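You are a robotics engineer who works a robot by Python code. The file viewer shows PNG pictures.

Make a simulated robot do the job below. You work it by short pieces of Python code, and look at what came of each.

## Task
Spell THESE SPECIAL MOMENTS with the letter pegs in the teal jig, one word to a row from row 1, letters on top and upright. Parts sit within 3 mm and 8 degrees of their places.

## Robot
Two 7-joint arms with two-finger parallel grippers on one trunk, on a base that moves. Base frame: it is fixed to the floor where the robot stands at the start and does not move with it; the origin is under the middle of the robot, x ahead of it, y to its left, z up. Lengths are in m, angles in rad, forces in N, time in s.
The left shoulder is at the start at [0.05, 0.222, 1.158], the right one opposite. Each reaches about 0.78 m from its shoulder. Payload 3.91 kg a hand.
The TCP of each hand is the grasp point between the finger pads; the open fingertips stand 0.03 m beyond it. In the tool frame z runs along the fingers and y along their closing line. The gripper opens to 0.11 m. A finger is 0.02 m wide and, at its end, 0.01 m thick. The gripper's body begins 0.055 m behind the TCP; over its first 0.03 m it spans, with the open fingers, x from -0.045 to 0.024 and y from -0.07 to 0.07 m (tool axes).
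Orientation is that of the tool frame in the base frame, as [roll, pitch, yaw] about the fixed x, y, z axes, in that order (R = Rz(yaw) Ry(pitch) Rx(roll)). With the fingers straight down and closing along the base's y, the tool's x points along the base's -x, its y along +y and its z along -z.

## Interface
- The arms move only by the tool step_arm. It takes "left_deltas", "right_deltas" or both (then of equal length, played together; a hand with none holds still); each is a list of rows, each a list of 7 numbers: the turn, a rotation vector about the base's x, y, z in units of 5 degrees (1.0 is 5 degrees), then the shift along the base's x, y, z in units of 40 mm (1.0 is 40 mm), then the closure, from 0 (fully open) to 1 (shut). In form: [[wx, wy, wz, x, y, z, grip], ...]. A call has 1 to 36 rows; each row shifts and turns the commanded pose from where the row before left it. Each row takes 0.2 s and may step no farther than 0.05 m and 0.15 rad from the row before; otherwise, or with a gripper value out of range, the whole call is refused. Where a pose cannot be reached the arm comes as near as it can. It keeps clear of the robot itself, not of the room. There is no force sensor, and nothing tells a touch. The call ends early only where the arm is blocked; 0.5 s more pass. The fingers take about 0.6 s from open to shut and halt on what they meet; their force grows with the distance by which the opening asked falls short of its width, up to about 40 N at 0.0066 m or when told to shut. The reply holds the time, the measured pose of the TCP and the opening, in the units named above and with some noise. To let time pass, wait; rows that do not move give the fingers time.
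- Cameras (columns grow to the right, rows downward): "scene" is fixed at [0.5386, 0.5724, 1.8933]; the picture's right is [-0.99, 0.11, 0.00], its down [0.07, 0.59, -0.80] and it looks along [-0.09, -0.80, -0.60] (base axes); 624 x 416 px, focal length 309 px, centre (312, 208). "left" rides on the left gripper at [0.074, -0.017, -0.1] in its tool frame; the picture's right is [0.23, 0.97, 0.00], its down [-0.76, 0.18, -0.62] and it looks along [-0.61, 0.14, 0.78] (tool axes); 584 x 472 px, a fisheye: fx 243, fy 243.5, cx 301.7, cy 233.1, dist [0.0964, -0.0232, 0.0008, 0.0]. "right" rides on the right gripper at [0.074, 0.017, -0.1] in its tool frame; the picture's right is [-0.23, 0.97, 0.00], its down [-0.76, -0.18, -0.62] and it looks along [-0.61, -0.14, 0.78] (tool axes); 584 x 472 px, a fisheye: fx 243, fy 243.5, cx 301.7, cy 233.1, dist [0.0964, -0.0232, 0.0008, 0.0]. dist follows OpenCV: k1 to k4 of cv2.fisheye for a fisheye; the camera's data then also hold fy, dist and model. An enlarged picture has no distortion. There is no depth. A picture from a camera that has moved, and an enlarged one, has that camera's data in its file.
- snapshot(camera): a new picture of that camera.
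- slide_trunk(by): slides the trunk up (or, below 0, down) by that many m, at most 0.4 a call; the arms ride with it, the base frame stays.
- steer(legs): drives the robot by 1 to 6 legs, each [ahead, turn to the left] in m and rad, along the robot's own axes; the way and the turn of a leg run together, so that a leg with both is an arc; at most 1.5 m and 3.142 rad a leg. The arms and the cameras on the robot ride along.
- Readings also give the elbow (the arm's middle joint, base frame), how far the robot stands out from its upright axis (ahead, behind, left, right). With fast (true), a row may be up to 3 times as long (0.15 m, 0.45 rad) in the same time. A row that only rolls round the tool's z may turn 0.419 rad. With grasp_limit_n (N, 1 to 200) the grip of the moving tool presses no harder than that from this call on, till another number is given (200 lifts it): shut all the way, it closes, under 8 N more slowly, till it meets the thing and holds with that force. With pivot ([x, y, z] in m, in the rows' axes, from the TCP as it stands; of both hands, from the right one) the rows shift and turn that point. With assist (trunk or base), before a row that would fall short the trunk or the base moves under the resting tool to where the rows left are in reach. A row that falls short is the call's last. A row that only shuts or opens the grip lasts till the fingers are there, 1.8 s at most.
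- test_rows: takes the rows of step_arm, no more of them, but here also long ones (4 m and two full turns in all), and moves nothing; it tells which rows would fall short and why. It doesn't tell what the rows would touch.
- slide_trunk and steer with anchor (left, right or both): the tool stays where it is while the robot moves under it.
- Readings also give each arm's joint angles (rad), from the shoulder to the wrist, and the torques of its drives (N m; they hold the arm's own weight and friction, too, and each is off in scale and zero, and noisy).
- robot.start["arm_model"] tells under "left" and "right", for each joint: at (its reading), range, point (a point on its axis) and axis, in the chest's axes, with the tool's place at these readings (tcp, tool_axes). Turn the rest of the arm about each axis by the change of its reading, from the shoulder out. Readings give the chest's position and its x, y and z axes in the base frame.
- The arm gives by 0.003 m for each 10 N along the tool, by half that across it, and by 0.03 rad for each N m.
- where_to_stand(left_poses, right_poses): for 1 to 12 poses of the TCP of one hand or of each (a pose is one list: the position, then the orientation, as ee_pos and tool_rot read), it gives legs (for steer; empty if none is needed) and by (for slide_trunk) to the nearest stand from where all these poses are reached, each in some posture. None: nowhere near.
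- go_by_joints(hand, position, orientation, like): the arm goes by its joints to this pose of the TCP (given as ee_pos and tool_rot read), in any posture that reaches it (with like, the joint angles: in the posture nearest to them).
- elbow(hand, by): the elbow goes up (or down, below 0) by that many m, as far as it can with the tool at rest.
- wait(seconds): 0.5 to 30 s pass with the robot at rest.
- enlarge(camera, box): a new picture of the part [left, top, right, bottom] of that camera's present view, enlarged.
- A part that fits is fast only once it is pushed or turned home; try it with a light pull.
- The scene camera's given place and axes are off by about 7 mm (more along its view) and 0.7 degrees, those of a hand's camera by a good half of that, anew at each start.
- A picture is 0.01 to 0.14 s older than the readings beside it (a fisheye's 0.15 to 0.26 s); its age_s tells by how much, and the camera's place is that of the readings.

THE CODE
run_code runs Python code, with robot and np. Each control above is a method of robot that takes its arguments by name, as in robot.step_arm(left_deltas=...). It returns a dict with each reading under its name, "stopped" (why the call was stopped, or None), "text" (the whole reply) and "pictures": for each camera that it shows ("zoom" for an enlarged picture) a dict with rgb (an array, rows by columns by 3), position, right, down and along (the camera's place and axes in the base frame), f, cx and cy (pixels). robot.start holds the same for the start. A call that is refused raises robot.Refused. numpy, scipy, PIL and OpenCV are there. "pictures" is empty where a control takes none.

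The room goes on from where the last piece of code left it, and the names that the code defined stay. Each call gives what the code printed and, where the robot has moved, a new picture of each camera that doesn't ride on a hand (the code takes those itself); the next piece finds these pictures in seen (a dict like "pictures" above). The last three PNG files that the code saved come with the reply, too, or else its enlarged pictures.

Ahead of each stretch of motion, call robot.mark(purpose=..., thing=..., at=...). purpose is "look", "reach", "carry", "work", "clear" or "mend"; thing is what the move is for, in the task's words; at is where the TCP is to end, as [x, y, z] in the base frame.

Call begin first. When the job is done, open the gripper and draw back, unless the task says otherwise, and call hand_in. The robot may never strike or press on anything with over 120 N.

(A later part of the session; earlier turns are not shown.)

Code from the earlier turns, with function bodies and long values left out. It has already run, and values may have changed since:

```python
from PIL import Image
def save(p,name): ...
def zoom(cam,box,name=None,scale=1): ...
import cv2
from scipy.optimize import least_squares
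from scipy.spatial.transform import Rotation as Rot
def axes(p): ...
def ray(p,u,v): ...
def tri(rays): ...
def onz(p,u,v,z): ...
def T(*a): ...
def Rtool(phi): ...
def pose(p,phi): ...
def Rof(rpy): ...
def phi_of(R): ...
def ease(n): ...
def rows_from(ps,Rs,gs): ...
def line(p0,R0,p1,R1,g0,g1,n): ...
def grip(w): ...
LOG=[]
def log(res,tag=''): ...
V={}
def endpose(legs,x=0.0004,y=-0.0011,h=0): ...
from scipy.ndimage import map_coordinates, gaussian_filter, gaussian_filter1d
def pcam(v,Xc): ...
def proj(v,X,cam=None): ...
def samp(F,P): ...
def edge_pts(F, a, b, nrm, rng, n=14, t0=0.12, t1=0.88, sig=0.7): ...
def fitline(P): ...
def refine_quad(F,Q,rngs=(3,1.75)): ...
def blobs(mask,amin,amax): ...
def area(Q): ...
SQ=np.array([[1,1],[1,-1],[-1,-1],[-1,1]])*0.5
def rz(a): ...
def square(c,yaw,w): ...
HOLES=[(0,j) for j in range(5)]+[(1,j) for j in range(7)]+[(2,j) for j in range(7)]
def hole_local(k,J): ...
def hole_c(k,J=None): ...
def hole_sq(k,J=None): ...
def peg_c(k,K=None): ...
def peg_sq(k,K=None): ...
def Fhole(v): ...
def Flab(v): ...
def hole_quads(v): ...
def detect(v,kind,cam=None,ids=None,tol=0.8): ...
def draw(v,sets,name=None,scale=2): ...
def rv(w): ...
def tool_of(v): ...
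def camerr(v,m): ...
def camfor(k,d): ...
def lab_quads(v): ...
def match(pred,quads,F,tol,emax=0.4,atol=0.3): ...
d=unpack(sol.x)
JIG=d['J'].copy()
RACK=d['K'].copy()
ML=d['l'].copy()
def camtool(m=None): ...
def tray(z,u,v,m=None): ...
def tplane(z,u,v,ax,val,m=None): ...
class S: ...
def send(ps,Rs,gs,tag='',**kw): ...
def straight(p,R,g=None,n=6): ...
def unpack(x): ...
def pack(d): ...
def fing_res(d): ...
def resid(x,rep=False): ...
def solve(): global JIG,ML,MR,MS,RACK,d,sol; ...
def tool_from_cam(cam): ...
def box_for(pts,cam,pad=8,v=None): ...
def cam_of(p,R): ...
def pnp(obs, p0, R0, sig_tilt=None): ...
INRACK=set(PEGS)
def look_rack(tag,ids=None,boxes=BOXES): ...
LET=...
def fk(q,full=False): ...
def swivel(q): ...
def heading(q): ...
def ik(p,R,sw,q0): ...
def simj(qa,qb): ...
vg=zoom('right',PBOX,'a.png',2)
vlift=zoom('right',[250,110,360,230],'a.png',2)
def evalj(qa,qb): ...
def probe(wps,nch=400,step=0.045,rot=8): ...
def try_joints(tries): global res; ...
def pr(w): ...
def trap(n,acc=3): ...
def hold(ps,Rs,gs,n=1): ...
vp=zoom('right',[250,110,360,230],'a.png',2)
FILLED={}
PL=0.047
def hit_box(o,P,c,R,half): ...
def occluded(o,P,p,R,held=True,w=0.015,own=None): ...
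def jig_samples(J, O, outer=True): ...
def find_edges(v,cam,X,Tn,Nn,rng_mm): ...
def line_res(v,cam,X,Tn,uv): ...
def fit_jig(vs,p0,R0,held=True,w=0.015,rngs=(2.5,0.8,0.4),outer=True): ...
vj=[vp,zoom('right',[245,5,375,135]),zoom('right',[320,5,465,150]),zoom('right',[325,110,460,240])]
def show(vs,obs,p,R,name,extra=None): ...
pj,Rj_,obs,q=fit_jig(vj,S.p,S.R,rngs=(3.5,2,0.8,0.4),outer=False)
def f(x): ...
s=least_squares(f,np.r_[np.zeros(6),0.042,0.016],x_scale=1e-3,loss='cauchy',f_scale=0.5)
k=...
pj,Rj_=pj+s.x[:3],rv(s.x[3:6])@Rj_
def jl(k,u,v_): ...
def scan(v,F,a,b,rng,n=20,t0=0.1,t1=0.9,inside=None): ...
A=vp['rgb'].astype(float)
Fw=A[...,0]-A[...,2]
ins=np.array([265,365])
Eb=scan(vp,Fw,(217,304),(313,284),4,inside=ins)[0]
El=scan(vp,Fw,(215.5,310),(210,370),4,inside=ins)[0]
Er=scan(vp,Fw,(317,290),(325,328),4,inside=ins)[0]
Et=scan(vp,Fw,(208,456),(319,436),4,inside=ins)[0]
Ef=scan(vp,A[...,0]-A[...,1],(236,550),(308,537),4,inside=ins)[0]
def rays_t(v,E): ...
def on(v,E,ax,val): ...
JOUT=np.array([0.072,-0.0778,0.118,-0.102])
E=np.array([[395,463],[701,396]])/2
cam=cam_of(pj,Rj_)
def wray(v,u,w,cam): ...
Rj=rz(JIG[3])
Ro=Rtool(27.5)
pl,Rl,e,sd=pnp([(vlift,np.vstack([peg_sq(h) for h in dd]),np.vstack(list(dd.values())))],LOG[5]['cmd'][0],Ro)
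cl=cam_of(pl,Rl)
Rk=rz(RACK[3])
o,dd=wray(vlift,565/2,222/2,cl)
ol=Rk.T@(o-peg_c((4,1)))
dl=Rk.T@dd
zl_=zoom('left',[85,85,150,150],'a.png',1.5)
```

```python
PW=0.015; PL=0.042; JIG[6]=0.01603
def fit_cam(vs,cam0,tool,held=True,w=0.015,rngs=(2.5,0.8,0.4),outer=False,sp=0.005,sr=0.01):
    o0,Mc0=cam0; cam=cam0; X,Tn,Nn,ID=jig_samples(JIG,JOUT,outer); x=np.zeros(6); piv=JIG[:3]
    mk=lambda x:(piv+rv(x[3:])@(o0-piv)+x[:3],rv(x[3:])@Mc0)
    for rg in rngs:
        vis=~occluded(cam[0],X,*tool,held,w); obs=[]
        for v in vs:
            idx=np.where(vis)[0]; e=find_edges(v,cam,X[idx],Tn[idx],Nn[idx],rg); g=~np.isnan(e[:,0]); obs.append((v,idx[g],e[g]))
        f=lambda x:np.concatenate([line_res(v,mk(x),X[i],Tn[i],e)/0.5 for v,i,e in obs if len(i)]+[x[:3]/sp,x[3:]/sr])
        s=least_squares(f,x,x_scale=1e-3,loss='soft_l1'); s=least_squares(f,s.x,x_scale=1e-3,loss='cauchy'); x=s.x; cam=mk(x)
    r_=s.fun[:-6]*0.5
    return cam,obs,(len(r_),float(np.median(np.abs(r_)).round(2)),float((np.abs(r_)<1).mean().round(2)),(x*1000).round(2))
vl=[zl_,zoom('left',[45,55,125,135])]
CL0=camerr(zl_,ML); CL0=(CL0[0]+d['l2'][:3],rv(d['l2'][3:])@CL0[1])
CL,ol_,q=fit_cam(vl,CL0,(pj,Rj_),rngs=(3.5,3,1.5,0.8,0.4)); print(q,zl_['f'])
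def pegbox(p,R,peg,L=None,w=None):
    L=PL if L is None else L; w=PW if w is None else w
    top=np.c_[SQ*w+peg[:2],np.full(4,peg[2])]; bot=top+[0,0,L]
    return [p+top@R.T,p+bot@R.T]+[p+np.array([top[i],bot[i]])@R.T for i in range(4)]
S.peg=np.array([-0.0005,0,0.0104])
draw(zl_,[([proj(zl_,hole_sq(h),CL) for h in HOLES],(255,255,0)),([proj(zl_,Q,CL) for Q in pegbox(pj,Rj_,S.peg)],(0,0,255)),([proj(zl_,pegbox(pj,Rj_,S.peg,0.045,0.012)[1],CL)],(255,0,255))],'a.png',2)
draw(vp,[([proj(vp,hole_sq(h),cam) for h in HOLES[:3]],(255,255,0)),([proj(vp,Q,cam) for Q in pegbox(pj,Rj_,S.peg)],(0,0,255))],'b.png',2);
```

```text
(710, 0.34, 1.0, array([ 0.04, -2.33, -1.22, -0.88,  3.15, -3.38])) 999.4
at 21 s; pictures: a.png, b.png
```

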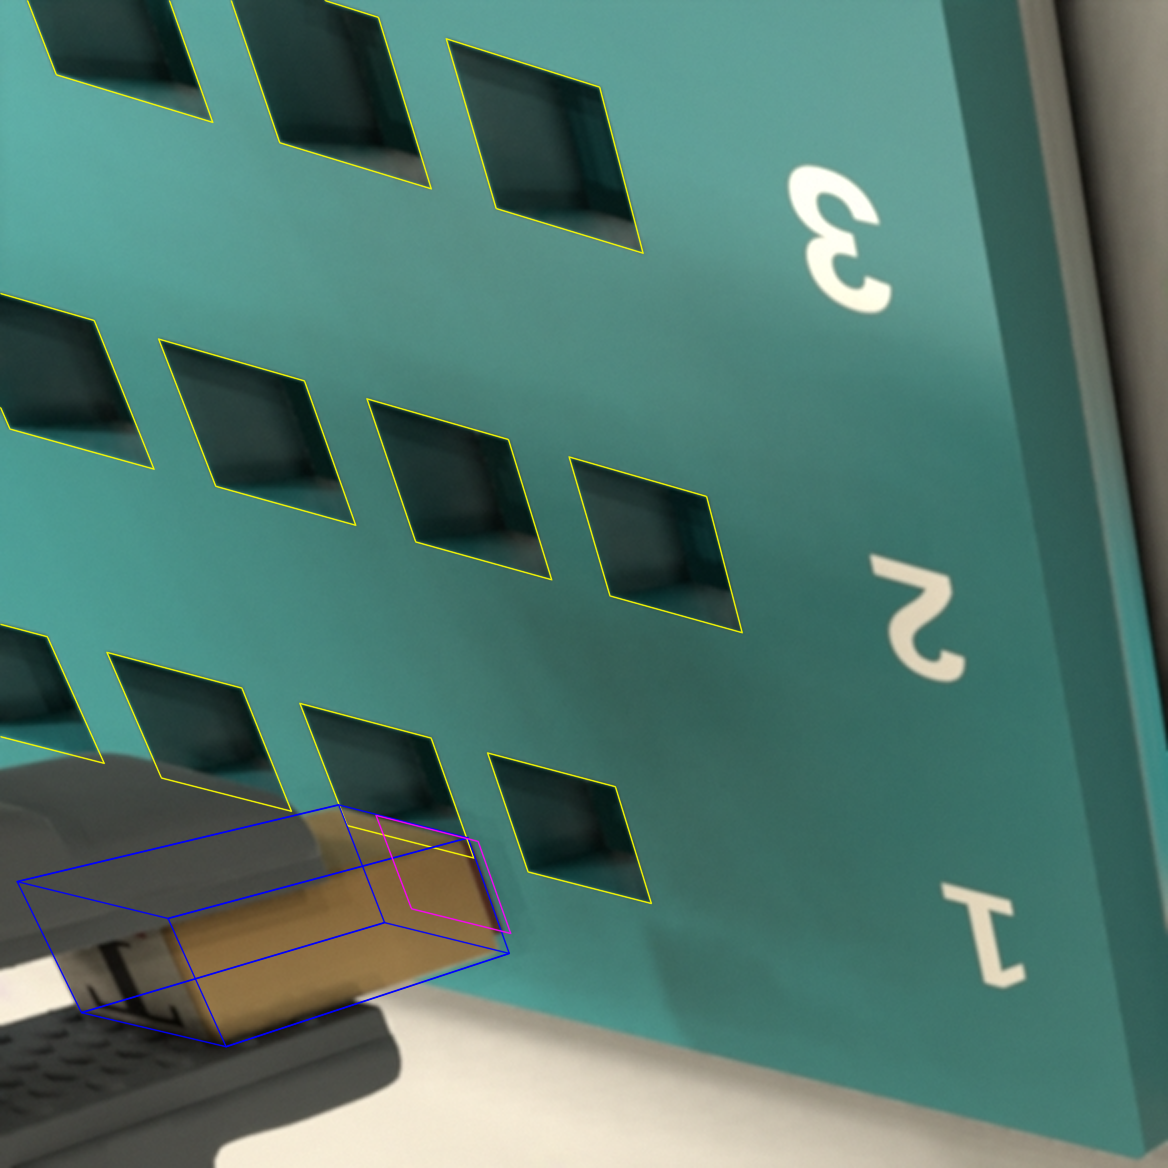

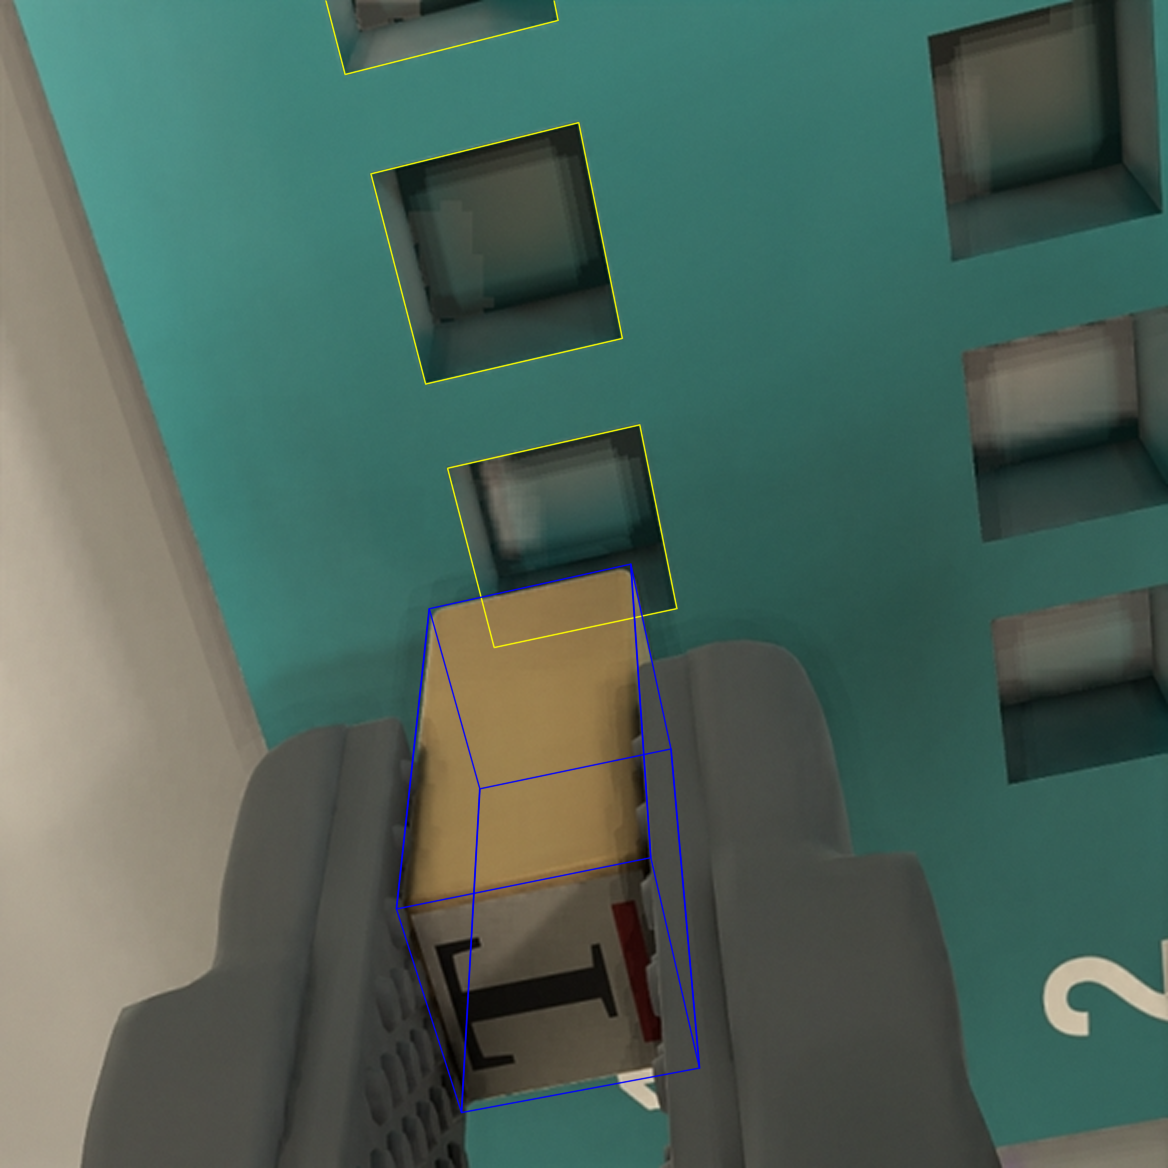

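```python
PT_=0.0453  # label to die face
def peg_err(p,R,h,peg=None):
    peg=S.peg if peg is None else peg
    b=p+R@(peg+[0,0,0.0423]); e=b-hole_c(h); return e  # wood bottom centre minus hole centre
def rep(p,R,h):
    e=rz(JIG[3]).T@peg_err(p,R,h); print('  peg bottom - hole (up,left,z) mm',(e*1000).round(2),'yaw',round(phi_of(R)-JIG[3],2),'tilt',np.degrees(R[:2,2]).round(2))
JB=[[250,110,360,230],[245,20,375,150],[320,40,465,175],[325,130,460,260]]
def look_jig(tag,h,held=True,w=0.015,boxes=JB,rngs=(2.5,1.0,0.4),outer=False,name=None):
    vs=[zoom('right',b) for b in boxes]
    p,R,obs,q=fit_jig(vs,S.p+S.offj,S.dRj@S.R,held,w,rngs,outer)
    LOG[-1].update(vis=(p,R),views=vs,kind='jig')
    print(tag,'n',q[0],'med',q[1],'inl',q[2],'sd',q[3][:3],'vis-cmd',((p-S.p)*1000).round(2),'rot',np.degrees(Rot.from_matrix(R@S.R.T).as_rotvec()).round(2))
    if held: rep(p,R,h)
    if name: show(vs,obs,p,R,name)
    return p,R,vs
S.peg=np.array([-0.0004,0.0,0.0104]); rep(pj,Rj_,(0,0))
S.offj=pj-S.p; S.dRj=Rj_@S.R.T
e=peg_err(pj,Rj_,(0,0)); goal=S.p-e+[0,0,0.0065]
Rg=rz(JIG[3]+90-phi_of(Rj_))@S.R
s=ease(3)[1:]; ps=[S.p+(goal-S.p)*[min(1,3*b),min(1,3*b),b] for b in s]
res=send(*hold(ps,[Rg]*3,[1.0]*3,2),tag='low h00'); S.dRj=np.eye(3)
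p,R,vs=look_jig('low',(0,0)); cam=cam_of(p,R)
draw(vs[0],[([proj(vs[0],hole_sq(h),cam) for h in HOLES[:3]],(255,255,0)),([proj(vs[0],Q,cam) for Q in pegbox(p,R,S.peg)],(0,0,255))],'b.png',2)
zl_=zoom('left',[85,85,150,150]); draw(zl_,[([proj(zl_,hole_sq(h),CL) for h in HOLES],(255,255,0)),([proj(zl_,Q,CL) for Q in pegbox(p,R,S.peg)],(0,0,255))],'a.png',2);
```

```text
peg bottom - hole (up,left,z) mm [ 1.01  0.18 25.3 ] yaw 90.23 tilt [0.11 0.08]
low h00 t 22.3 stopped None w 0.0141 | read-cmd [ 0.6 -0.7  0.6] cam-cmd [ 0.3 -0.6  0.6] rot [ 0.17 -0.12 -0.03] j [1.665, 0.0, -1.482, 1.539, 1.66, -1.662, 0.03] chest [0.2122, -0.0729, 1.1564]
low n 693 med 0.1 inl 0.9 sd [0.03 0.04 0.04] vis-cmd [ 0.71 -0.58  0.22] rot [ 0.19 -0.03 -0.09]
  peg bottom - hole (up,left,z) mm [-0.17 -0.14  6.72] yaw 89.68 tilt [0.03 0.19]
at 22 s; pictures: scene, b.png, a.png
```

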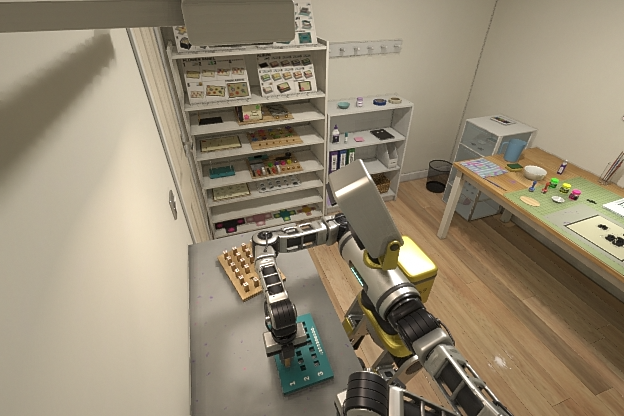

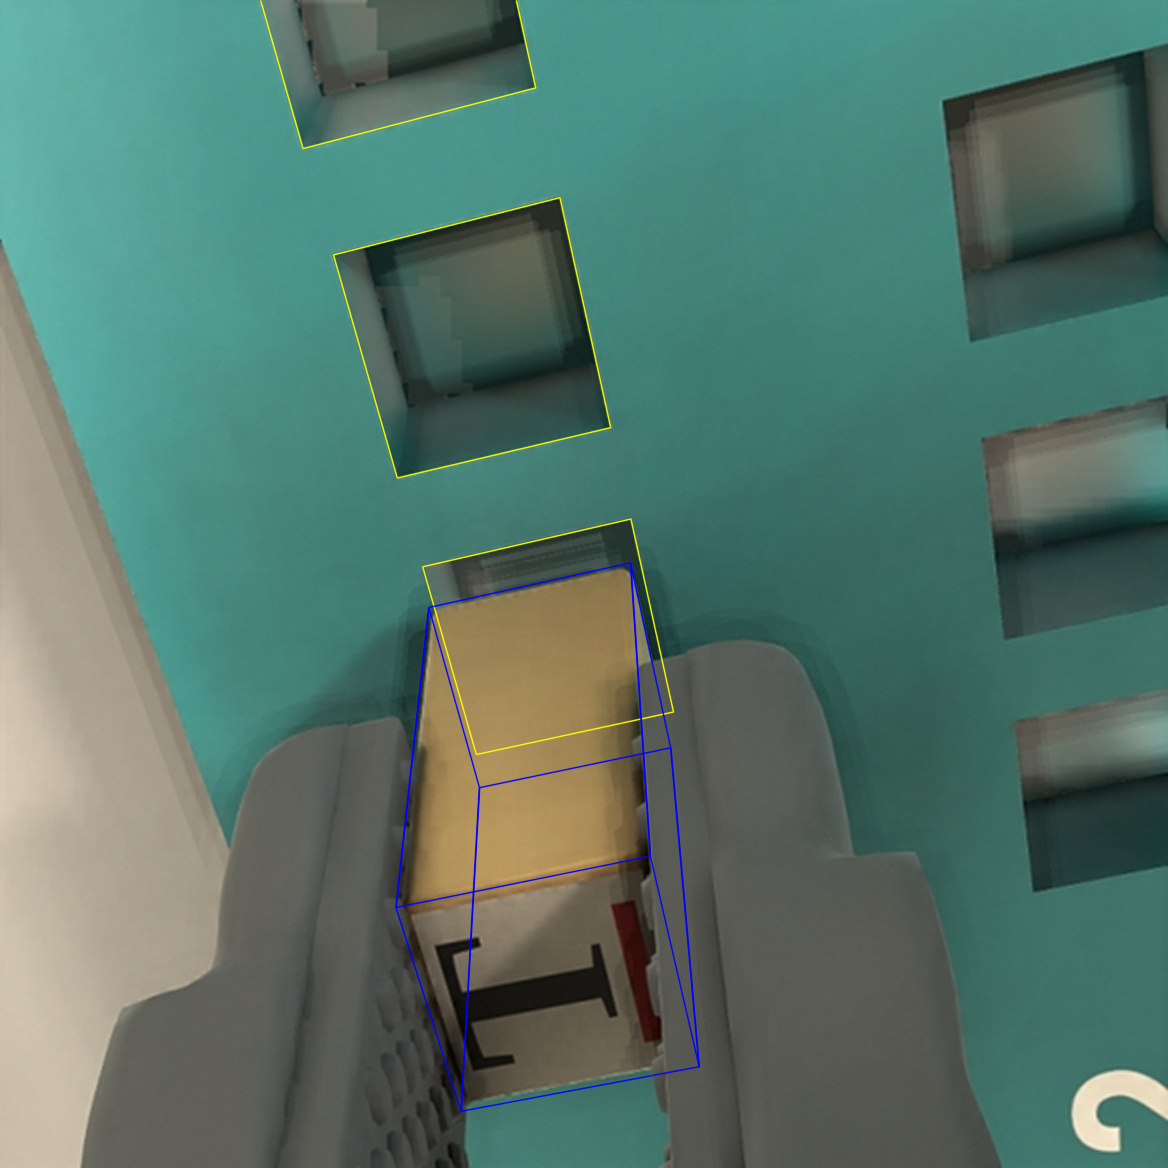

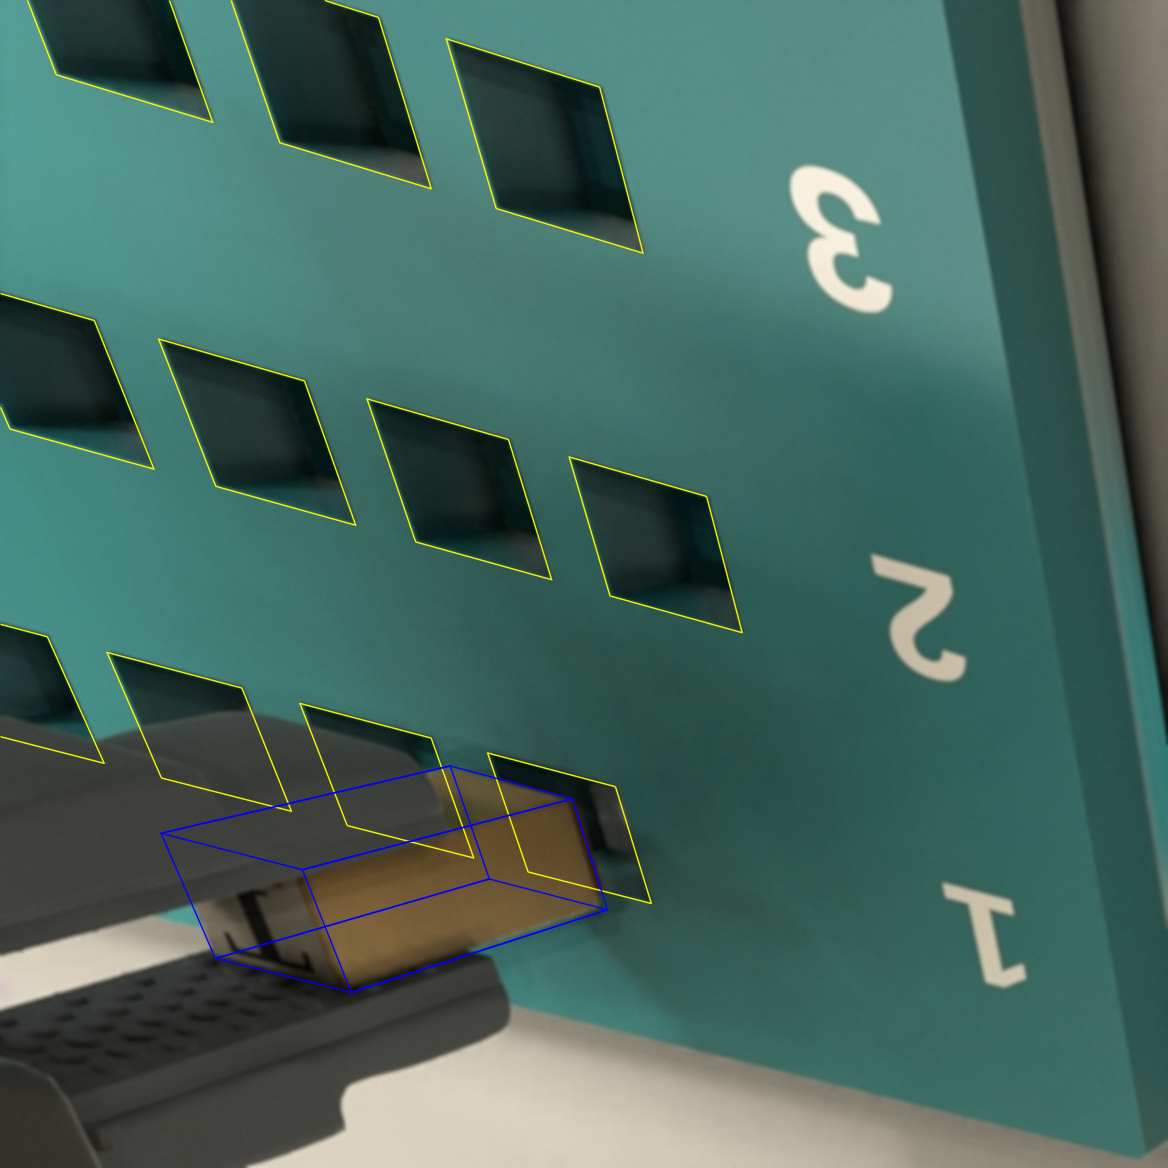

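```python
S.offj=p-S.p
def insert(p,R,h,zb=-0.012,n=4,nh=2):
    e=peg_err(p,R,h); goal=S.p-e+[0,0,zb]; s=trap(n,2)
    ps=[S.p+(goal-S.p)*[1,1,b] for b in s]
    dyaw=(JIG[3]-phi_of(R)+45)%90-45; Rg=rz(dyaw*0.7)@S.R
    return send(*hold(ps,[Rg]*n,[1.0]*n,nh),tag='insert')
res=insert(p,R,(0,0))
p,R,vs=look_jig('in',(0,0)); cam=cam_of(p,R)
draw(vs[0],[([proj(vs[0],hole_sq(h),cam) for h in HOLES[:3]],(255,255,0)),([proj(vs[0],Q,cam) for Q in pegbox(p,R,S.peg)],(0,0,255))],'b.png',2)
print(LOG[-2]['right_joint torques'],LOG[-1]['right_joint torques'])
```

```text
insert t 23.6 stopped None w 0.0141 | read-cmd [ 0.3  0.2 -0. ] cam-cmd [1.  0.8 0. ] rot [ 0.11 -0.09  0.14] j [1.637, 0.002, -1.524, 1.552, 1.634, -1.618, 0.026] chest [0.2126, -0.0724, 1.1591]
in n 627 med 0.1 inl 0.88 sd [0.02 0.03 0.04] vis-cmd [ 0.76 -0.36 -0.35] rot [ 0.15 -0.03  0.19]
  peg bottom - hole (up,left,z) mm [  0.08   0.17 -12.57] yaw 90.18 tilt [0.03 0.15]
[12.08, -0.27, 5.4, -0.74, 0.0, -0.01, -0.08] [12.54, 0.4, 5.55, -0.11, 0.06, -0.05, 0.01]
at 24 s; pictures: scene, b.png
```

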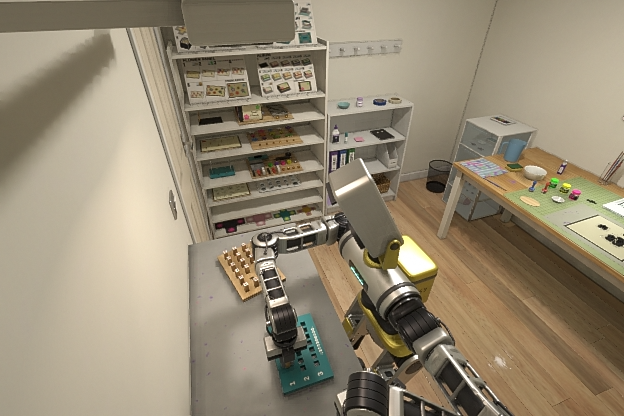

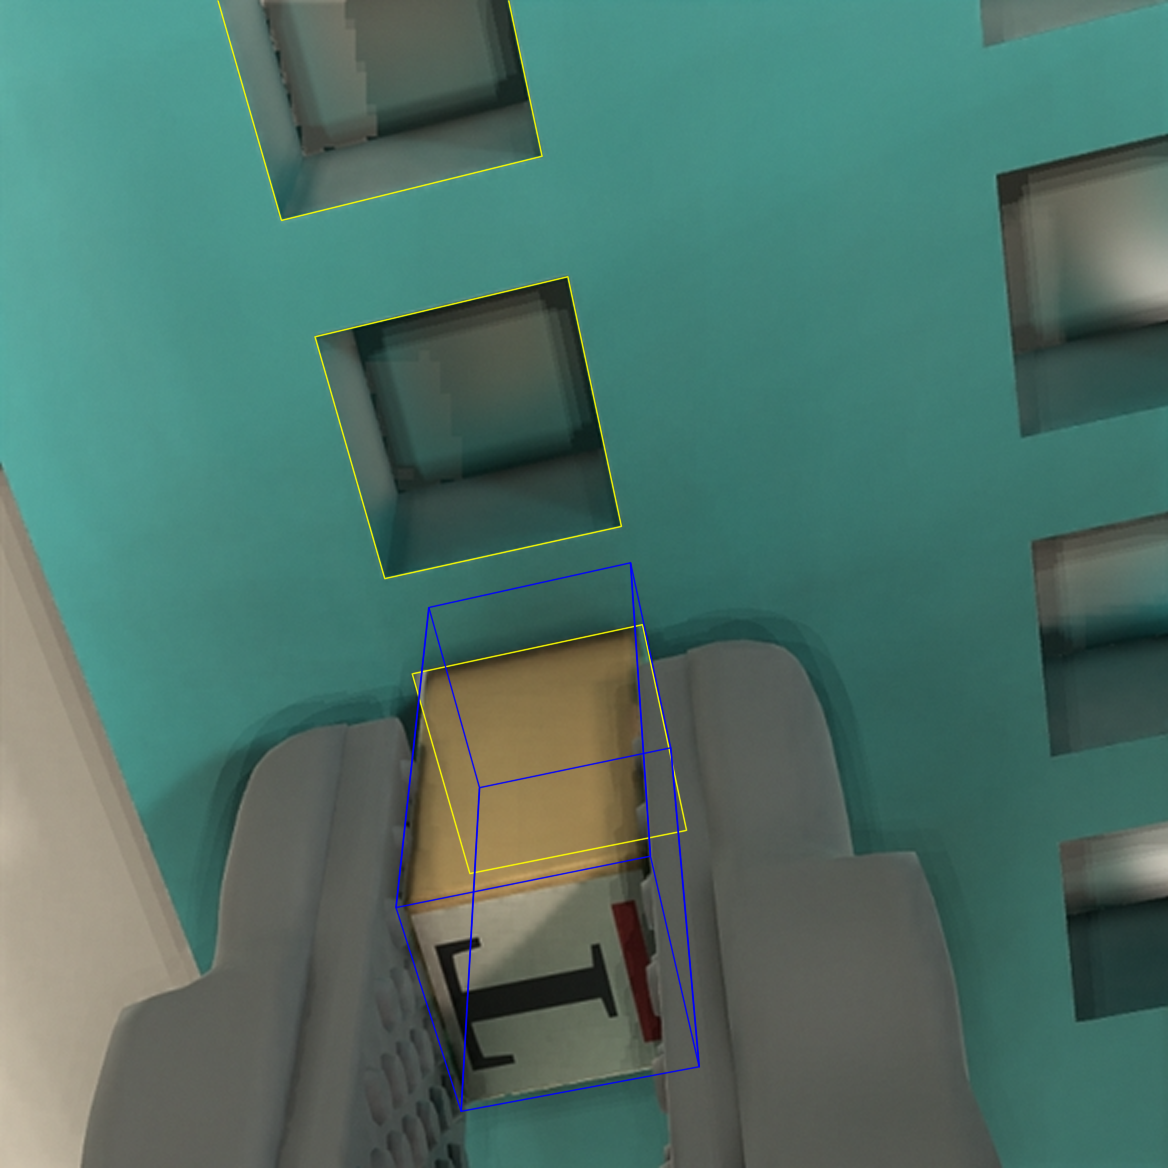

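```python
S.offj=p-S.p
robot.mark(purpose='clear',thing='letter peg T',at=list(map(float,S.p+[0,0,0.04])))
WO=0.028
res=send([S.p],[S.R],[grip(WO)],tag='open')
FILLED[(0,0)]='T'
p,R,vs=look_jig('open',(0,0),held=False,w=WO); cam=cam_of(p,R)
def label_pose(v,cam,c,yaw,tol=0.5):
    quads,F=lab_quads(v); P=proj(v,square(c,yaw,0.0137),cam)
    ds=[q.mean(0)-P.mean(0) for q in quads if abs(area(q)/area(P)-1)<0.3 and np.linalg.norm(q.mean(0)-P.mean(0))<tol*np.sqrt(area(P))]
    if not ds: return None
    m=match({0:P+np.median(ds,0)},quads,F,0.3,emax=0.6)
    if not m: return None
    s=least_squares(lambda x:(proj(v,square(c+x[:3],yaw+x[3]*1000,0.0137),cam)-m[0]).ravel(),np.zeros(4),x_scale=1e-3)
    return s.x*1000,np.abs(s.fun).max().round(2)
print(label_pose(vs[0],cam,hole_c((0,0))+[0,0,0.029],JIG[3]))
draw(vs[0],[([proj(vs[0],square(hole_c((0,0))+[0,0,0.0297],JIG[3],0.0137),cam)],(255,255,0))],'b.png',2);
```

```text
open t 24.2 stopped None w 0.0281 | read-cmd [ 0.3  0.2 -0.1] cam-cmd [ 1.   0.8 -0.1] rot [ 0.11 -0.08  0.15] j [1.637, 0.002, -1.524, 1.552, 1.634, -1.618, 0.026] chest [0.2126, -0.0724, 1.1591]
open n 602 med 0.12 inl 0.87 sd [0.02 0.03 0.05] vis-cmd [ 0.57 -0.42 -0.51] rot [ 0.15 -0.06  0.2 ]
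(array([-0.1962,  0.2187,  0.7312,  0.0998]), np.float64(0.23))
at 24 s; pictures: scene, b.png
```

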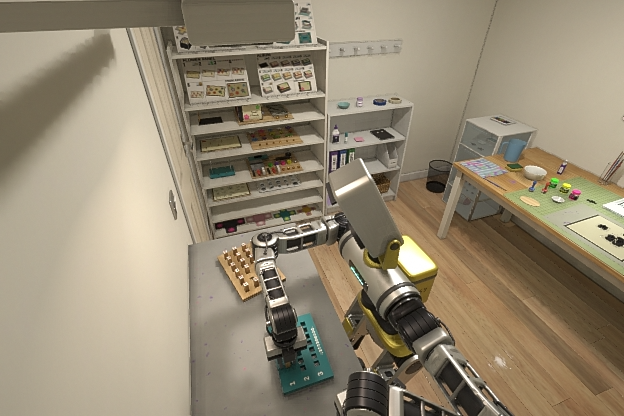

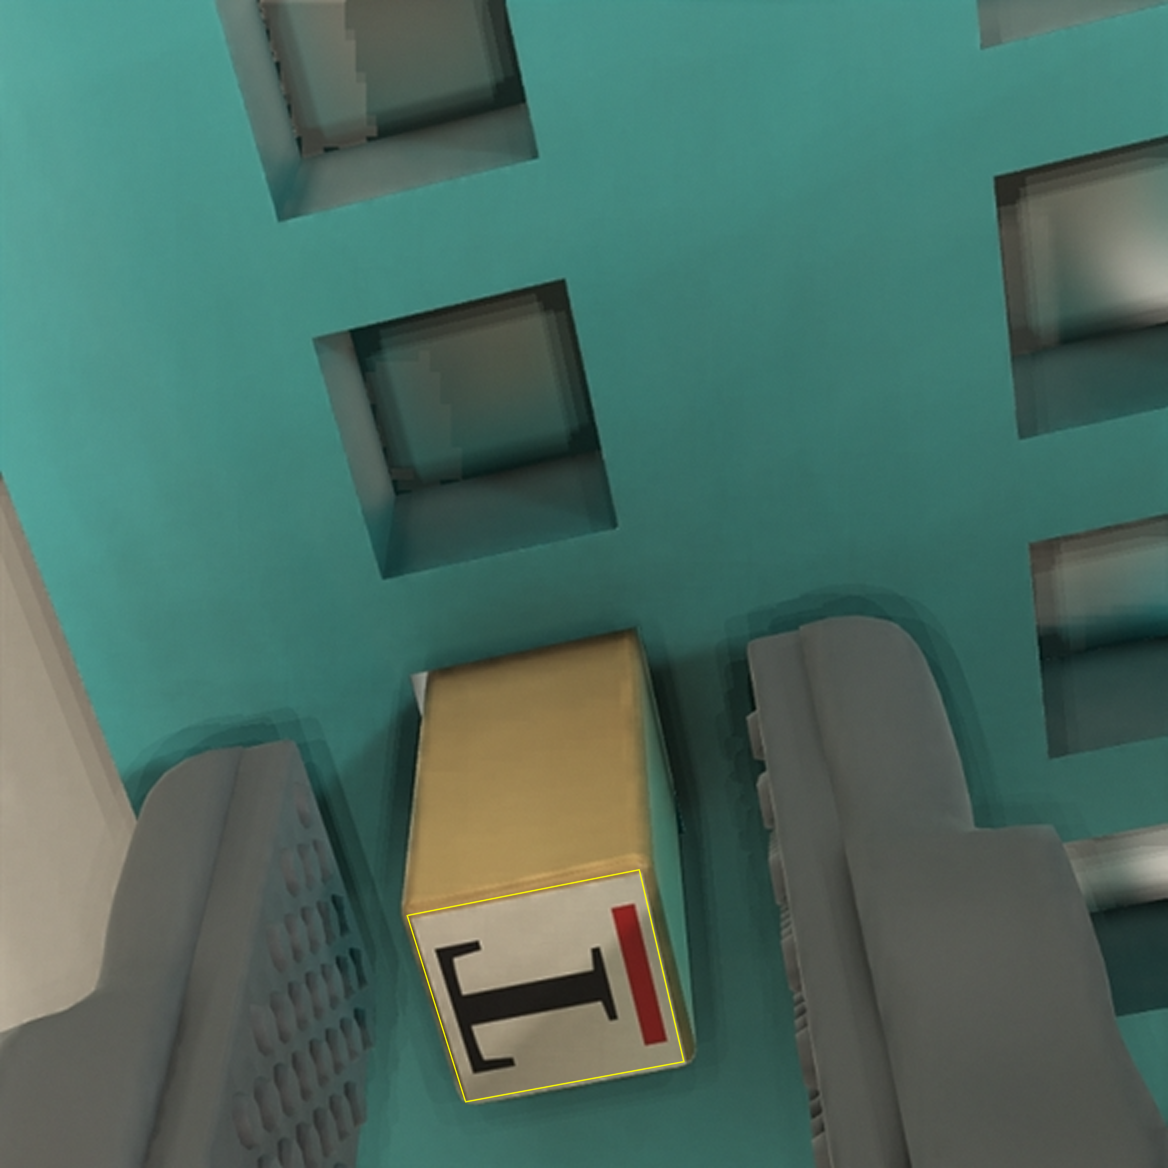

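```python
ZG=0.0112; ZC=1.068; ZE=1.05
S.offr=np.array([0,-0.0005,-0.0005]); S.phi=phi_of(S.R)
def transfer(goal,phi,zt,up,dn,g,first=None):
    p0=S.p.copy(); f0=S.phi; D=np.linalg.norm((goal-p0)[:2]); A=abs(np.radians(phi-f0)); ext=1 if g==1.0 else 0
    for n in range(5,32):
        sl=trap(n); sr=trap(n+2*ext)
        if D*np.diff(np.r_[0,sl]).max()<=0.047 and A*np.diff(np.r_[0,sr]).max()<=0.147: break
    N=len(up)-1+n+len(dn)-1; i0=len(up)-1
    lat=np.r_[np.zeros(i0),sl,np.ones(len(dn)-1)]; rot=np.r_[np.zeros(i0-ext),sr,np.ones(len(dn)-1-ext)]
    z=np.r_[p0[2]+(zt-p0[2])*np.array(up),np.full(n-2,zt),zt+(goal[2]-zt)*np.array(dn)]
    ps=[np.r_[p0[:2]+(goal-p0)[:2]*a,b] for a,b in zip(lat,z)]; Rs=[Rtool(f0+(phi-f0)*a) for a in rot]
    return ps,Rs,[g]*N
def run(ps,Rs,gs,tag,phi=None):
    t=robot.test_rows(right_deltas=rows_from([S.p]+list(ps),[S.R]+list(Rs),[S.g]+list(gs)))['text']
    if 'every row' not in t: raise RuntimeError(t)
    r_=send(ps,Rs,gs,tag=tag)
    if phi is not None: S.phi=phi
    if r_['stopped'] or 'short' in r_['text']: raise RuntimeError('stopped')
    return r_
def rack_boxes(k):
    cam=cam_of(S.p+S.off,S.R); bs=[[250,125,360,245]]; v=LOG[-1]['cam']
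    pts={h:proj(v,peg_sq(h),cam) for h in INRACK if h!=k}
    pts={h:u for h,u in pts.items() if not occluded(cam[0],peg_sq(h),S.p,S.R,False,WO).any() and u[:,1].min()>12 and u[:,0].min()>70 and u[:,0].max()<530}
    while pts and len(bs)<5:
        h=min(pts,key=lambda h:np.linalg.norm(pts[h].mean(0)-[300,170])); grp=[pts.pop(h)]
        for h2 in sorted(pts,key=lambda q:np.linalg.norm(pts[q].mean(0)-grp[0].mean(0))):
            U=np.vstack(grp+[pts[h2]])
            if (U.max(0)-U.min(0)).max()<120: grp.append(pts.pop(h2))
        U=np.vstack(grp); c=(U.max(0)+U.min(0))/2; hw=max(45,(U.max(0)-U.min(0)).max()/2+14)
        bs.append([int(c[0]-hw),int(max(0,c[1]-hw)),int(c[0]+hw),int(c[1]+hw)])
    return bs
def reach(k,phi_rel=90):
    L,th=LET[k]; phi=RACK[3]+th+phi_rel
    if phi>215: phi-=360
    goal=peg_c(k)+[0,0,ZG]-S.offr
    robot.mark(purpose='reach',thing='letter peg '+L,at=list(map(float,goal)))
    run(*hold(*transfer(goal,phi,ZE,[0.25,0.7,1],[0.2,0.55,0.87,1],grip(WO)),2),'reach '+L,phi)
    return measure_pick(k)
def measure_pick(k):
    S.off=S.offr; S.dphi=0
    p,R,vs=look_rack('  rack',boxes=rack_boxes(k)); cam=cam_of(p,R); v=vs[0]
    c=peg_c(k)
    if k in v.get('det',{}):
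        s=least_squares(lambda x:(proj(v,square(c+[x[0],x[1],0],RACK[3]+x[2]*1000,RACK[6]),cam)-v['det'][k]).ravel(),np.zeros(3),x_scale=1e-3)
        c=c+[s.x[0],s.x[1],0]; print('  own label offset',(s.x*1000).round(2))
    else: raise RuntimeError('own label not found')
    t=R.T@(c-p); print('  peg in tool',(t*1000).round(2),'yaw err',round((phi_of(R)-RACK[3]+45)%90-45,2))
    S.pick=(k,p,R,c,t,v); return t
robot.mark(purpose='clear',thing='letter peg T',at=list(map(float,S.p+[0,0,0.04])))
t=reach((5,1)); Image.fromarray(S.pick[5]['rgb']).save('a.png'); save(LOG[-1]['cam'],'r.png')
```

```text
reach H t 27.7 stopped None w 0.0281 | read-cmd [-1.5 -1.3  0.9] cam-cmd [-1.2 -1.1  1.4] rot [-0.14  0.18  0.2 ] j [1.527, 1.059, -1.395, 2.033, 1.616, -1.709, -0.824] chest [0.2124, -0.0732, 1.1599]
  rack labels 7 rms 0.14 vis-cmd [ 0.12 -2.49  0.83] rot [-0.19  0.25  0.27] sd [0.02 0.02 0.04 0.89 0.48 0.15]
Traceback (most recent call last):
  File "code40", line 51, in <module>
    t=reach((5,1)); Image.fromarray(S.pick[5]['rgb']).save('a.png'); save(LOG[-1]['cam'],'r.png')
  File "code40", line 39, in reach
    return measure_pick(k)
  File "code40", line 47, in measure_pick
    else: raise RuntimeError('own label not found')
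          ^^^^^^^^^^^^^^^^^^^^^^^^^^^^^^^^^^^^^^^^^
RuntimeError: own label not found
at 28 s; pictures: scene, 268_zoom.png, 269_zoom.png, 270_zoom.png
```

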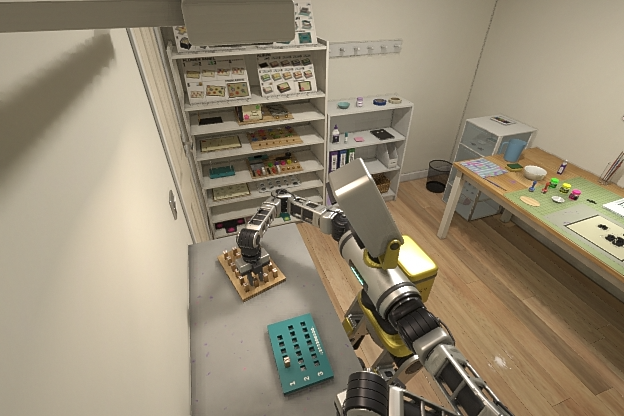

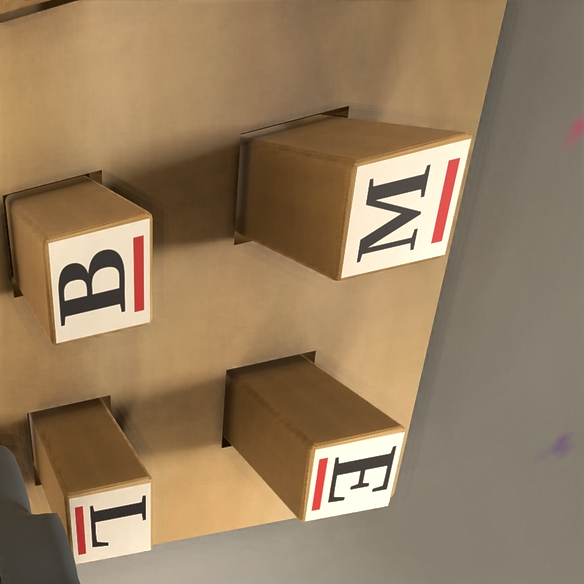

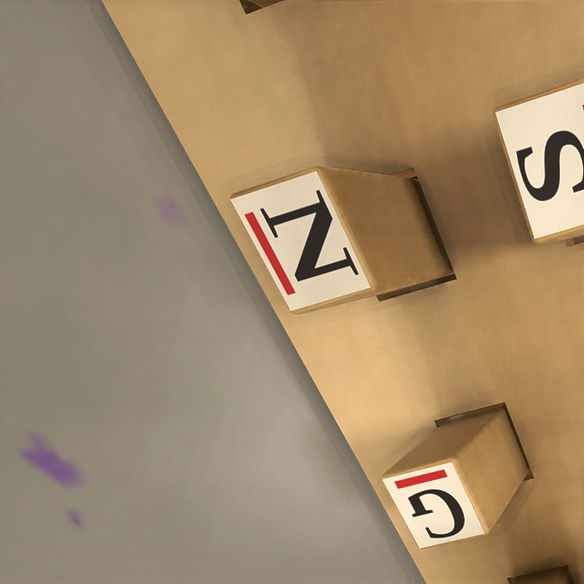

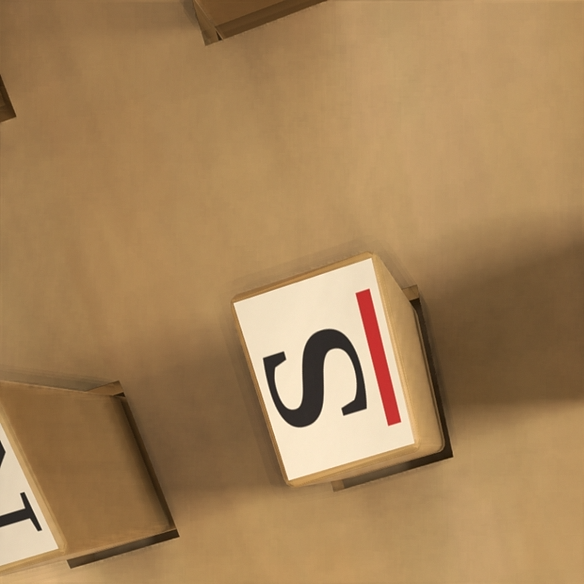

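```python
def own_label(v,cam,c,yaw):
    A=v['rgb'].astype(float); F=200*A[...,2]/(A[...,0]+8)   # white is high, wood low
    P=proj(v,square(c,yaw,RACK[6]),cam)
    Q,e,g=refine_quad(F,P,(6,3,1.75))
    s=least_squares(lambda x:(proj(v,square(c+[x[0],x[1],0],yaw+x[2]*1000,RACK[6]),cam)-Q).ravel(),np.zeros(3),x_scale=1e-3)
    return s.x,np.abs(s.fun).max(),Q
p,R=LOG[-1]['vis']; v=LOG[-1]['views'][0]; cam=cam_of(p,R)
x,e,Q=own_label(v,cam,peg_c((5,1)),RACK[3]); print(x*1000,e,R.T@(peg_c((5,1))-p)*1000)
draw(v,[([Q],(255,0,255))],'a.png',2);
```

```text
[ 0.0855 -0.1263 -0.0539] 1.4016407933569894 [-1.8328 -0.8903 12.5234]
at 28 s; pictures: a.png
```

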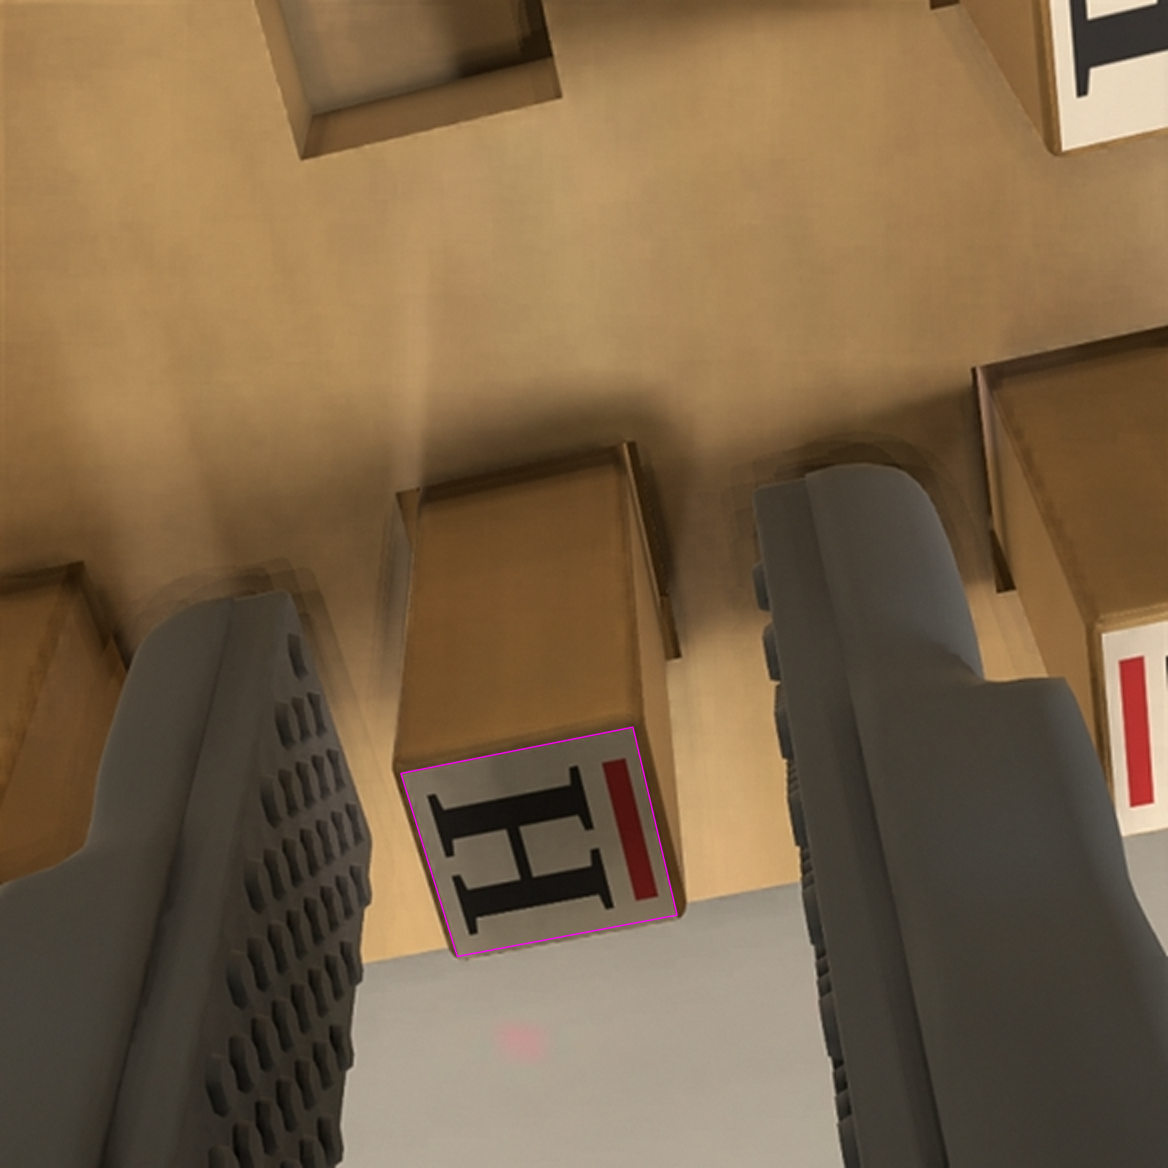

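```python
RH=[]; JH=[]  # learned offsets (xy, phi, vis-cmd)
def learned(Hs,q,phi,default):
    if not Hs: return default
    w=np.array([np.exp(-(np.linalg.norm(a[:2]-q[:2])/0.08)**2-((f-phi)/50)**2)+1e-4 for a,f,o in Hs])*np.linspace(0.6,1,len(Hs))
    return (w[:,None]*np.array([o for a,f,o in Hs])).sum(0)/w.sum()
def measure_pick(k):
    S.off=S.offr; S.dphi=0
    p,R,vs=look_rack('  rack',boxes=rack_boxes(k)); cam=cam_of(p,R); v=vs[0]
    x,e,Q=own_label(v,cam,peg_c(k),RACK[3]); t=R.T@(peg_c(k)-p)
    print('  own label offset',(x*1000).round(2),'err',e.round(1),'| peg in tool',(t*1000).round(2),'yaw err',round((phi_of(R)-RACK[3]+45)%90-45,2))
    S.pick=(k,p,R,peg_c(k),t,v); RH.append((S.p.copy(),S.phi,p-S.p))
    if np.abs(x[:2]).max()>0.001 or np.abs(t[:2]).max()>0.004 or abs(t[2]-ZG)>0.004: raise RuntimeError('pick check')
    return t
def close():
    k,p,R,c,t,v=S.pick; ps=[];Rs=[];gs=[]; q=S.p
    if abs(t[1])>0.0005 or abs(t[0])>0.002 or abs(t[2]-ZG)>0.002:
        q=S.p+R@(t-[0,0,ZG]); ps+=[q];Rs+=[S.R];gs+=[S.g]
    S.off=p-S.p
    r_=run(ps+[q],Rs+[S.R],gs+[1.0],'grip')
    bs=rack_boxes(k); INRACK.discard(k)
    p,R,vs=look_rack('  rack',boxes=bs); t=R.T@(c-p); S.peg=np.array([t[0],0,t[2]]); print('  held',(t*1000).round(2))
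    if not 0.013<r_['right_width']<0.0155: raise RuntimeError('width')
def tline(v,F,A3,B3,rng,ins,n=16):
    a,b=proj(v,np.array([A3,B3]),camtool()); E,g=scan(v,F,a,b,rng,n,0,1,proj(v,ins,camtool())[0]); return E,g
def held_measure(v):
    A=v['rgb'].astype(float); Fw=A[...,0]-A[...,2]; x,y,z=S.peg; zb=z+0.0423; ins=np.array([x+0.0075,0,z+0.02])
    E,g=tline(v,Fw,[x+0.0071,-0.0055,zb],[x+0.0071,0.0055,zb],7,ins); xb=on(v,E,2,zb)[:,0]-0.0071
    E2,g2=tline(v,-200*A[...,2]/(A[...,0]+8),[x+0.0068,-0.005,z],[x+0.0068,0.005,z],6,ins); xt=on(v,E2,2,z)[:,0]-0.0068
    E3,g3=tline(v,Fw,[x+0.007,-0.00743,zb-0.003],[x+0.007,-0.00743,zb-0.014],5,ins); yb=on(v,E3,0,x+0.007)[:,1]+0.00743
    mad=lambda a:np.median(np.abs(a-np.median(a)))
    print('  held: expected x %.2f, top %.2f(%.2f), bottom %.2f(%.2f), y %.2f(%.2f)'%tuple(1000*np.array([x,np.median(xt),mad(xt),np.median(xb),mad(xb),np.median(yb),mad(yb)])))
    return np.median(xt),np.median(xb),np.median(yb)
def carry(h,L,phi_rel=90):
    phi=JIG[3]+phi_rel; S.offj=learned(JH,hole_c(h),phi,S.offj)
    goal=hole_c(h)+[0,0,0.0075]-Rtool(phi)@(S.peg+[0,0,0.0423])-S.offj
    robot.mark(purpose='carry',thing='letter peg %s to row %d, place %d'%(L,h[0]+1,h[1]+1),at=list(map(float,goal-[0,0,0.02])))
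    run(*hold(*transfer(goal,phi,ZC,[0.15,0.5,0.85,1],[0.17,0.55,0.88,1],1.0),2),'carry '+L,phi)
    return measure_place(h)
def jig_boxes(h):
    cam=cam_of(S.p+S.offj,S.R); v=LOG[-1]['cam']; X,Tn,Nn,ID=jig_samples(JIG,JOUT,False)
    vis=~occluded(cam[0],X,S.p+S.offj,S.R); uv=proj(v,X[vis],cam); uv=uv[(uv[:,1]>8)&(uv[:,1]<260)&(uv[:,0]>80)&(uv[:,0]<520)]
    bs=[[250,110,360,230]]; ins=lambda b:(uv[:,0]>b[0]+8)&(uv[:,0]<b[2]-8)&(uv[:,1]>b[1]+8)&(uv[:,1]<b[3]-8)
    uv=uv[~ins(bs[0])]
    while len(bs)<4 and len(uv)>15:
        b=max([[x,y,x+130,y+130] for x in range(80,400,15) for y in range(5,150,15)],key=lambda b:ins(b).sum()); bs.append(b); uv=uv[~ins(b)]
    return bs
def measure_place(h,outer=False):
    S.jb=jig_boxes(h); S.dRj=np.eye(3)
    p,R,vs=look_jig('  jig',h,boxes=S.jb,rngs=(3,1.2,0.4),outer=outer,name='a.png'); JH.append((S.p.copy(),S.phi,p-S.p))
    xt,xb,yb=held_measure(vs[0]); cam=cam_of(p,R)
    draw(vs[0],[([proj(vs[0],hole_sq(h),cam)],(255,255,0)),([proj(vs[0],Q,cam) for Q in pegbox(p,R,S.peg)[:2]],(0,0,255))],'b.png',1)
    S.place=(h,p,R,xt,xb,yb)
    if abs(xb-S.peg[0])>0.0008 or abs(yb)>0.0005: raise RuntimeError('held check')
measure_pick((5,1)); close(); carry((0,1),'H')
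```

```text
rack labels 7 rms 0.14 vis-cmd [ 0.12 -2.49  0.83] rot [-0.19  0.25  0.27] sd [0.02 0.02 0.04 0.89 0.48 0.15]
  own label offset [ 0.09 -0.12 -0.05] err 1.4 | peg in tool [-1.83 -0.89 12.52] yaw err 0.27
grip t 28.6 stopped None w 0.0144 | read-cmd [-0.8 -0.9 -0.5] cam-cmd [-0.4 -0.6  0.4] rot [-0.21  0.22  0.16] j [1.525, 1.051, -1.396, 2.03, 1.613, -1.707, -0.817] chest [0.2124, -0.0732, 1.1599]
  rack labels 7 rms 0.16 vis-cmd [ 0.19 -1.71  0.63] rot [-0.2   0.21  0.2 ] sd [0.02 0.01 0.05 0.89 0.47 0.14]
  held [ 0.65  0.44 11.01]
carry H t 32.3 stopped None w 0.0141 | read-cmd [-0.6 -0.3  0.7] cam-cmd [-0.  -0.7  0.8] rot [ 0.26 -0.14  0.11] j [1.667, 0.075, -1.491, 1.623, 1.669, -1.649, 0.028] chest [0.2125, -0.0737, 1.1604]
  jig n 652 med 0.12 inl 0.86 sd [0.04 0.04 0.04] vis-cmd [ 0.81 -0.28 -0.37] rot [ 0.3  -0.06  0.15]
  peg bottom - hole (up,left,z) mm [0.18 0.32 7.48] yaw 90.15 tilt [0.06 0.3 ]
  held: expected x 0.65, top 0.71(0.01), bottom 0.67(0.01), y 0.18(0.01)
at 32 s; pictures: scene, a.png, b.png
```

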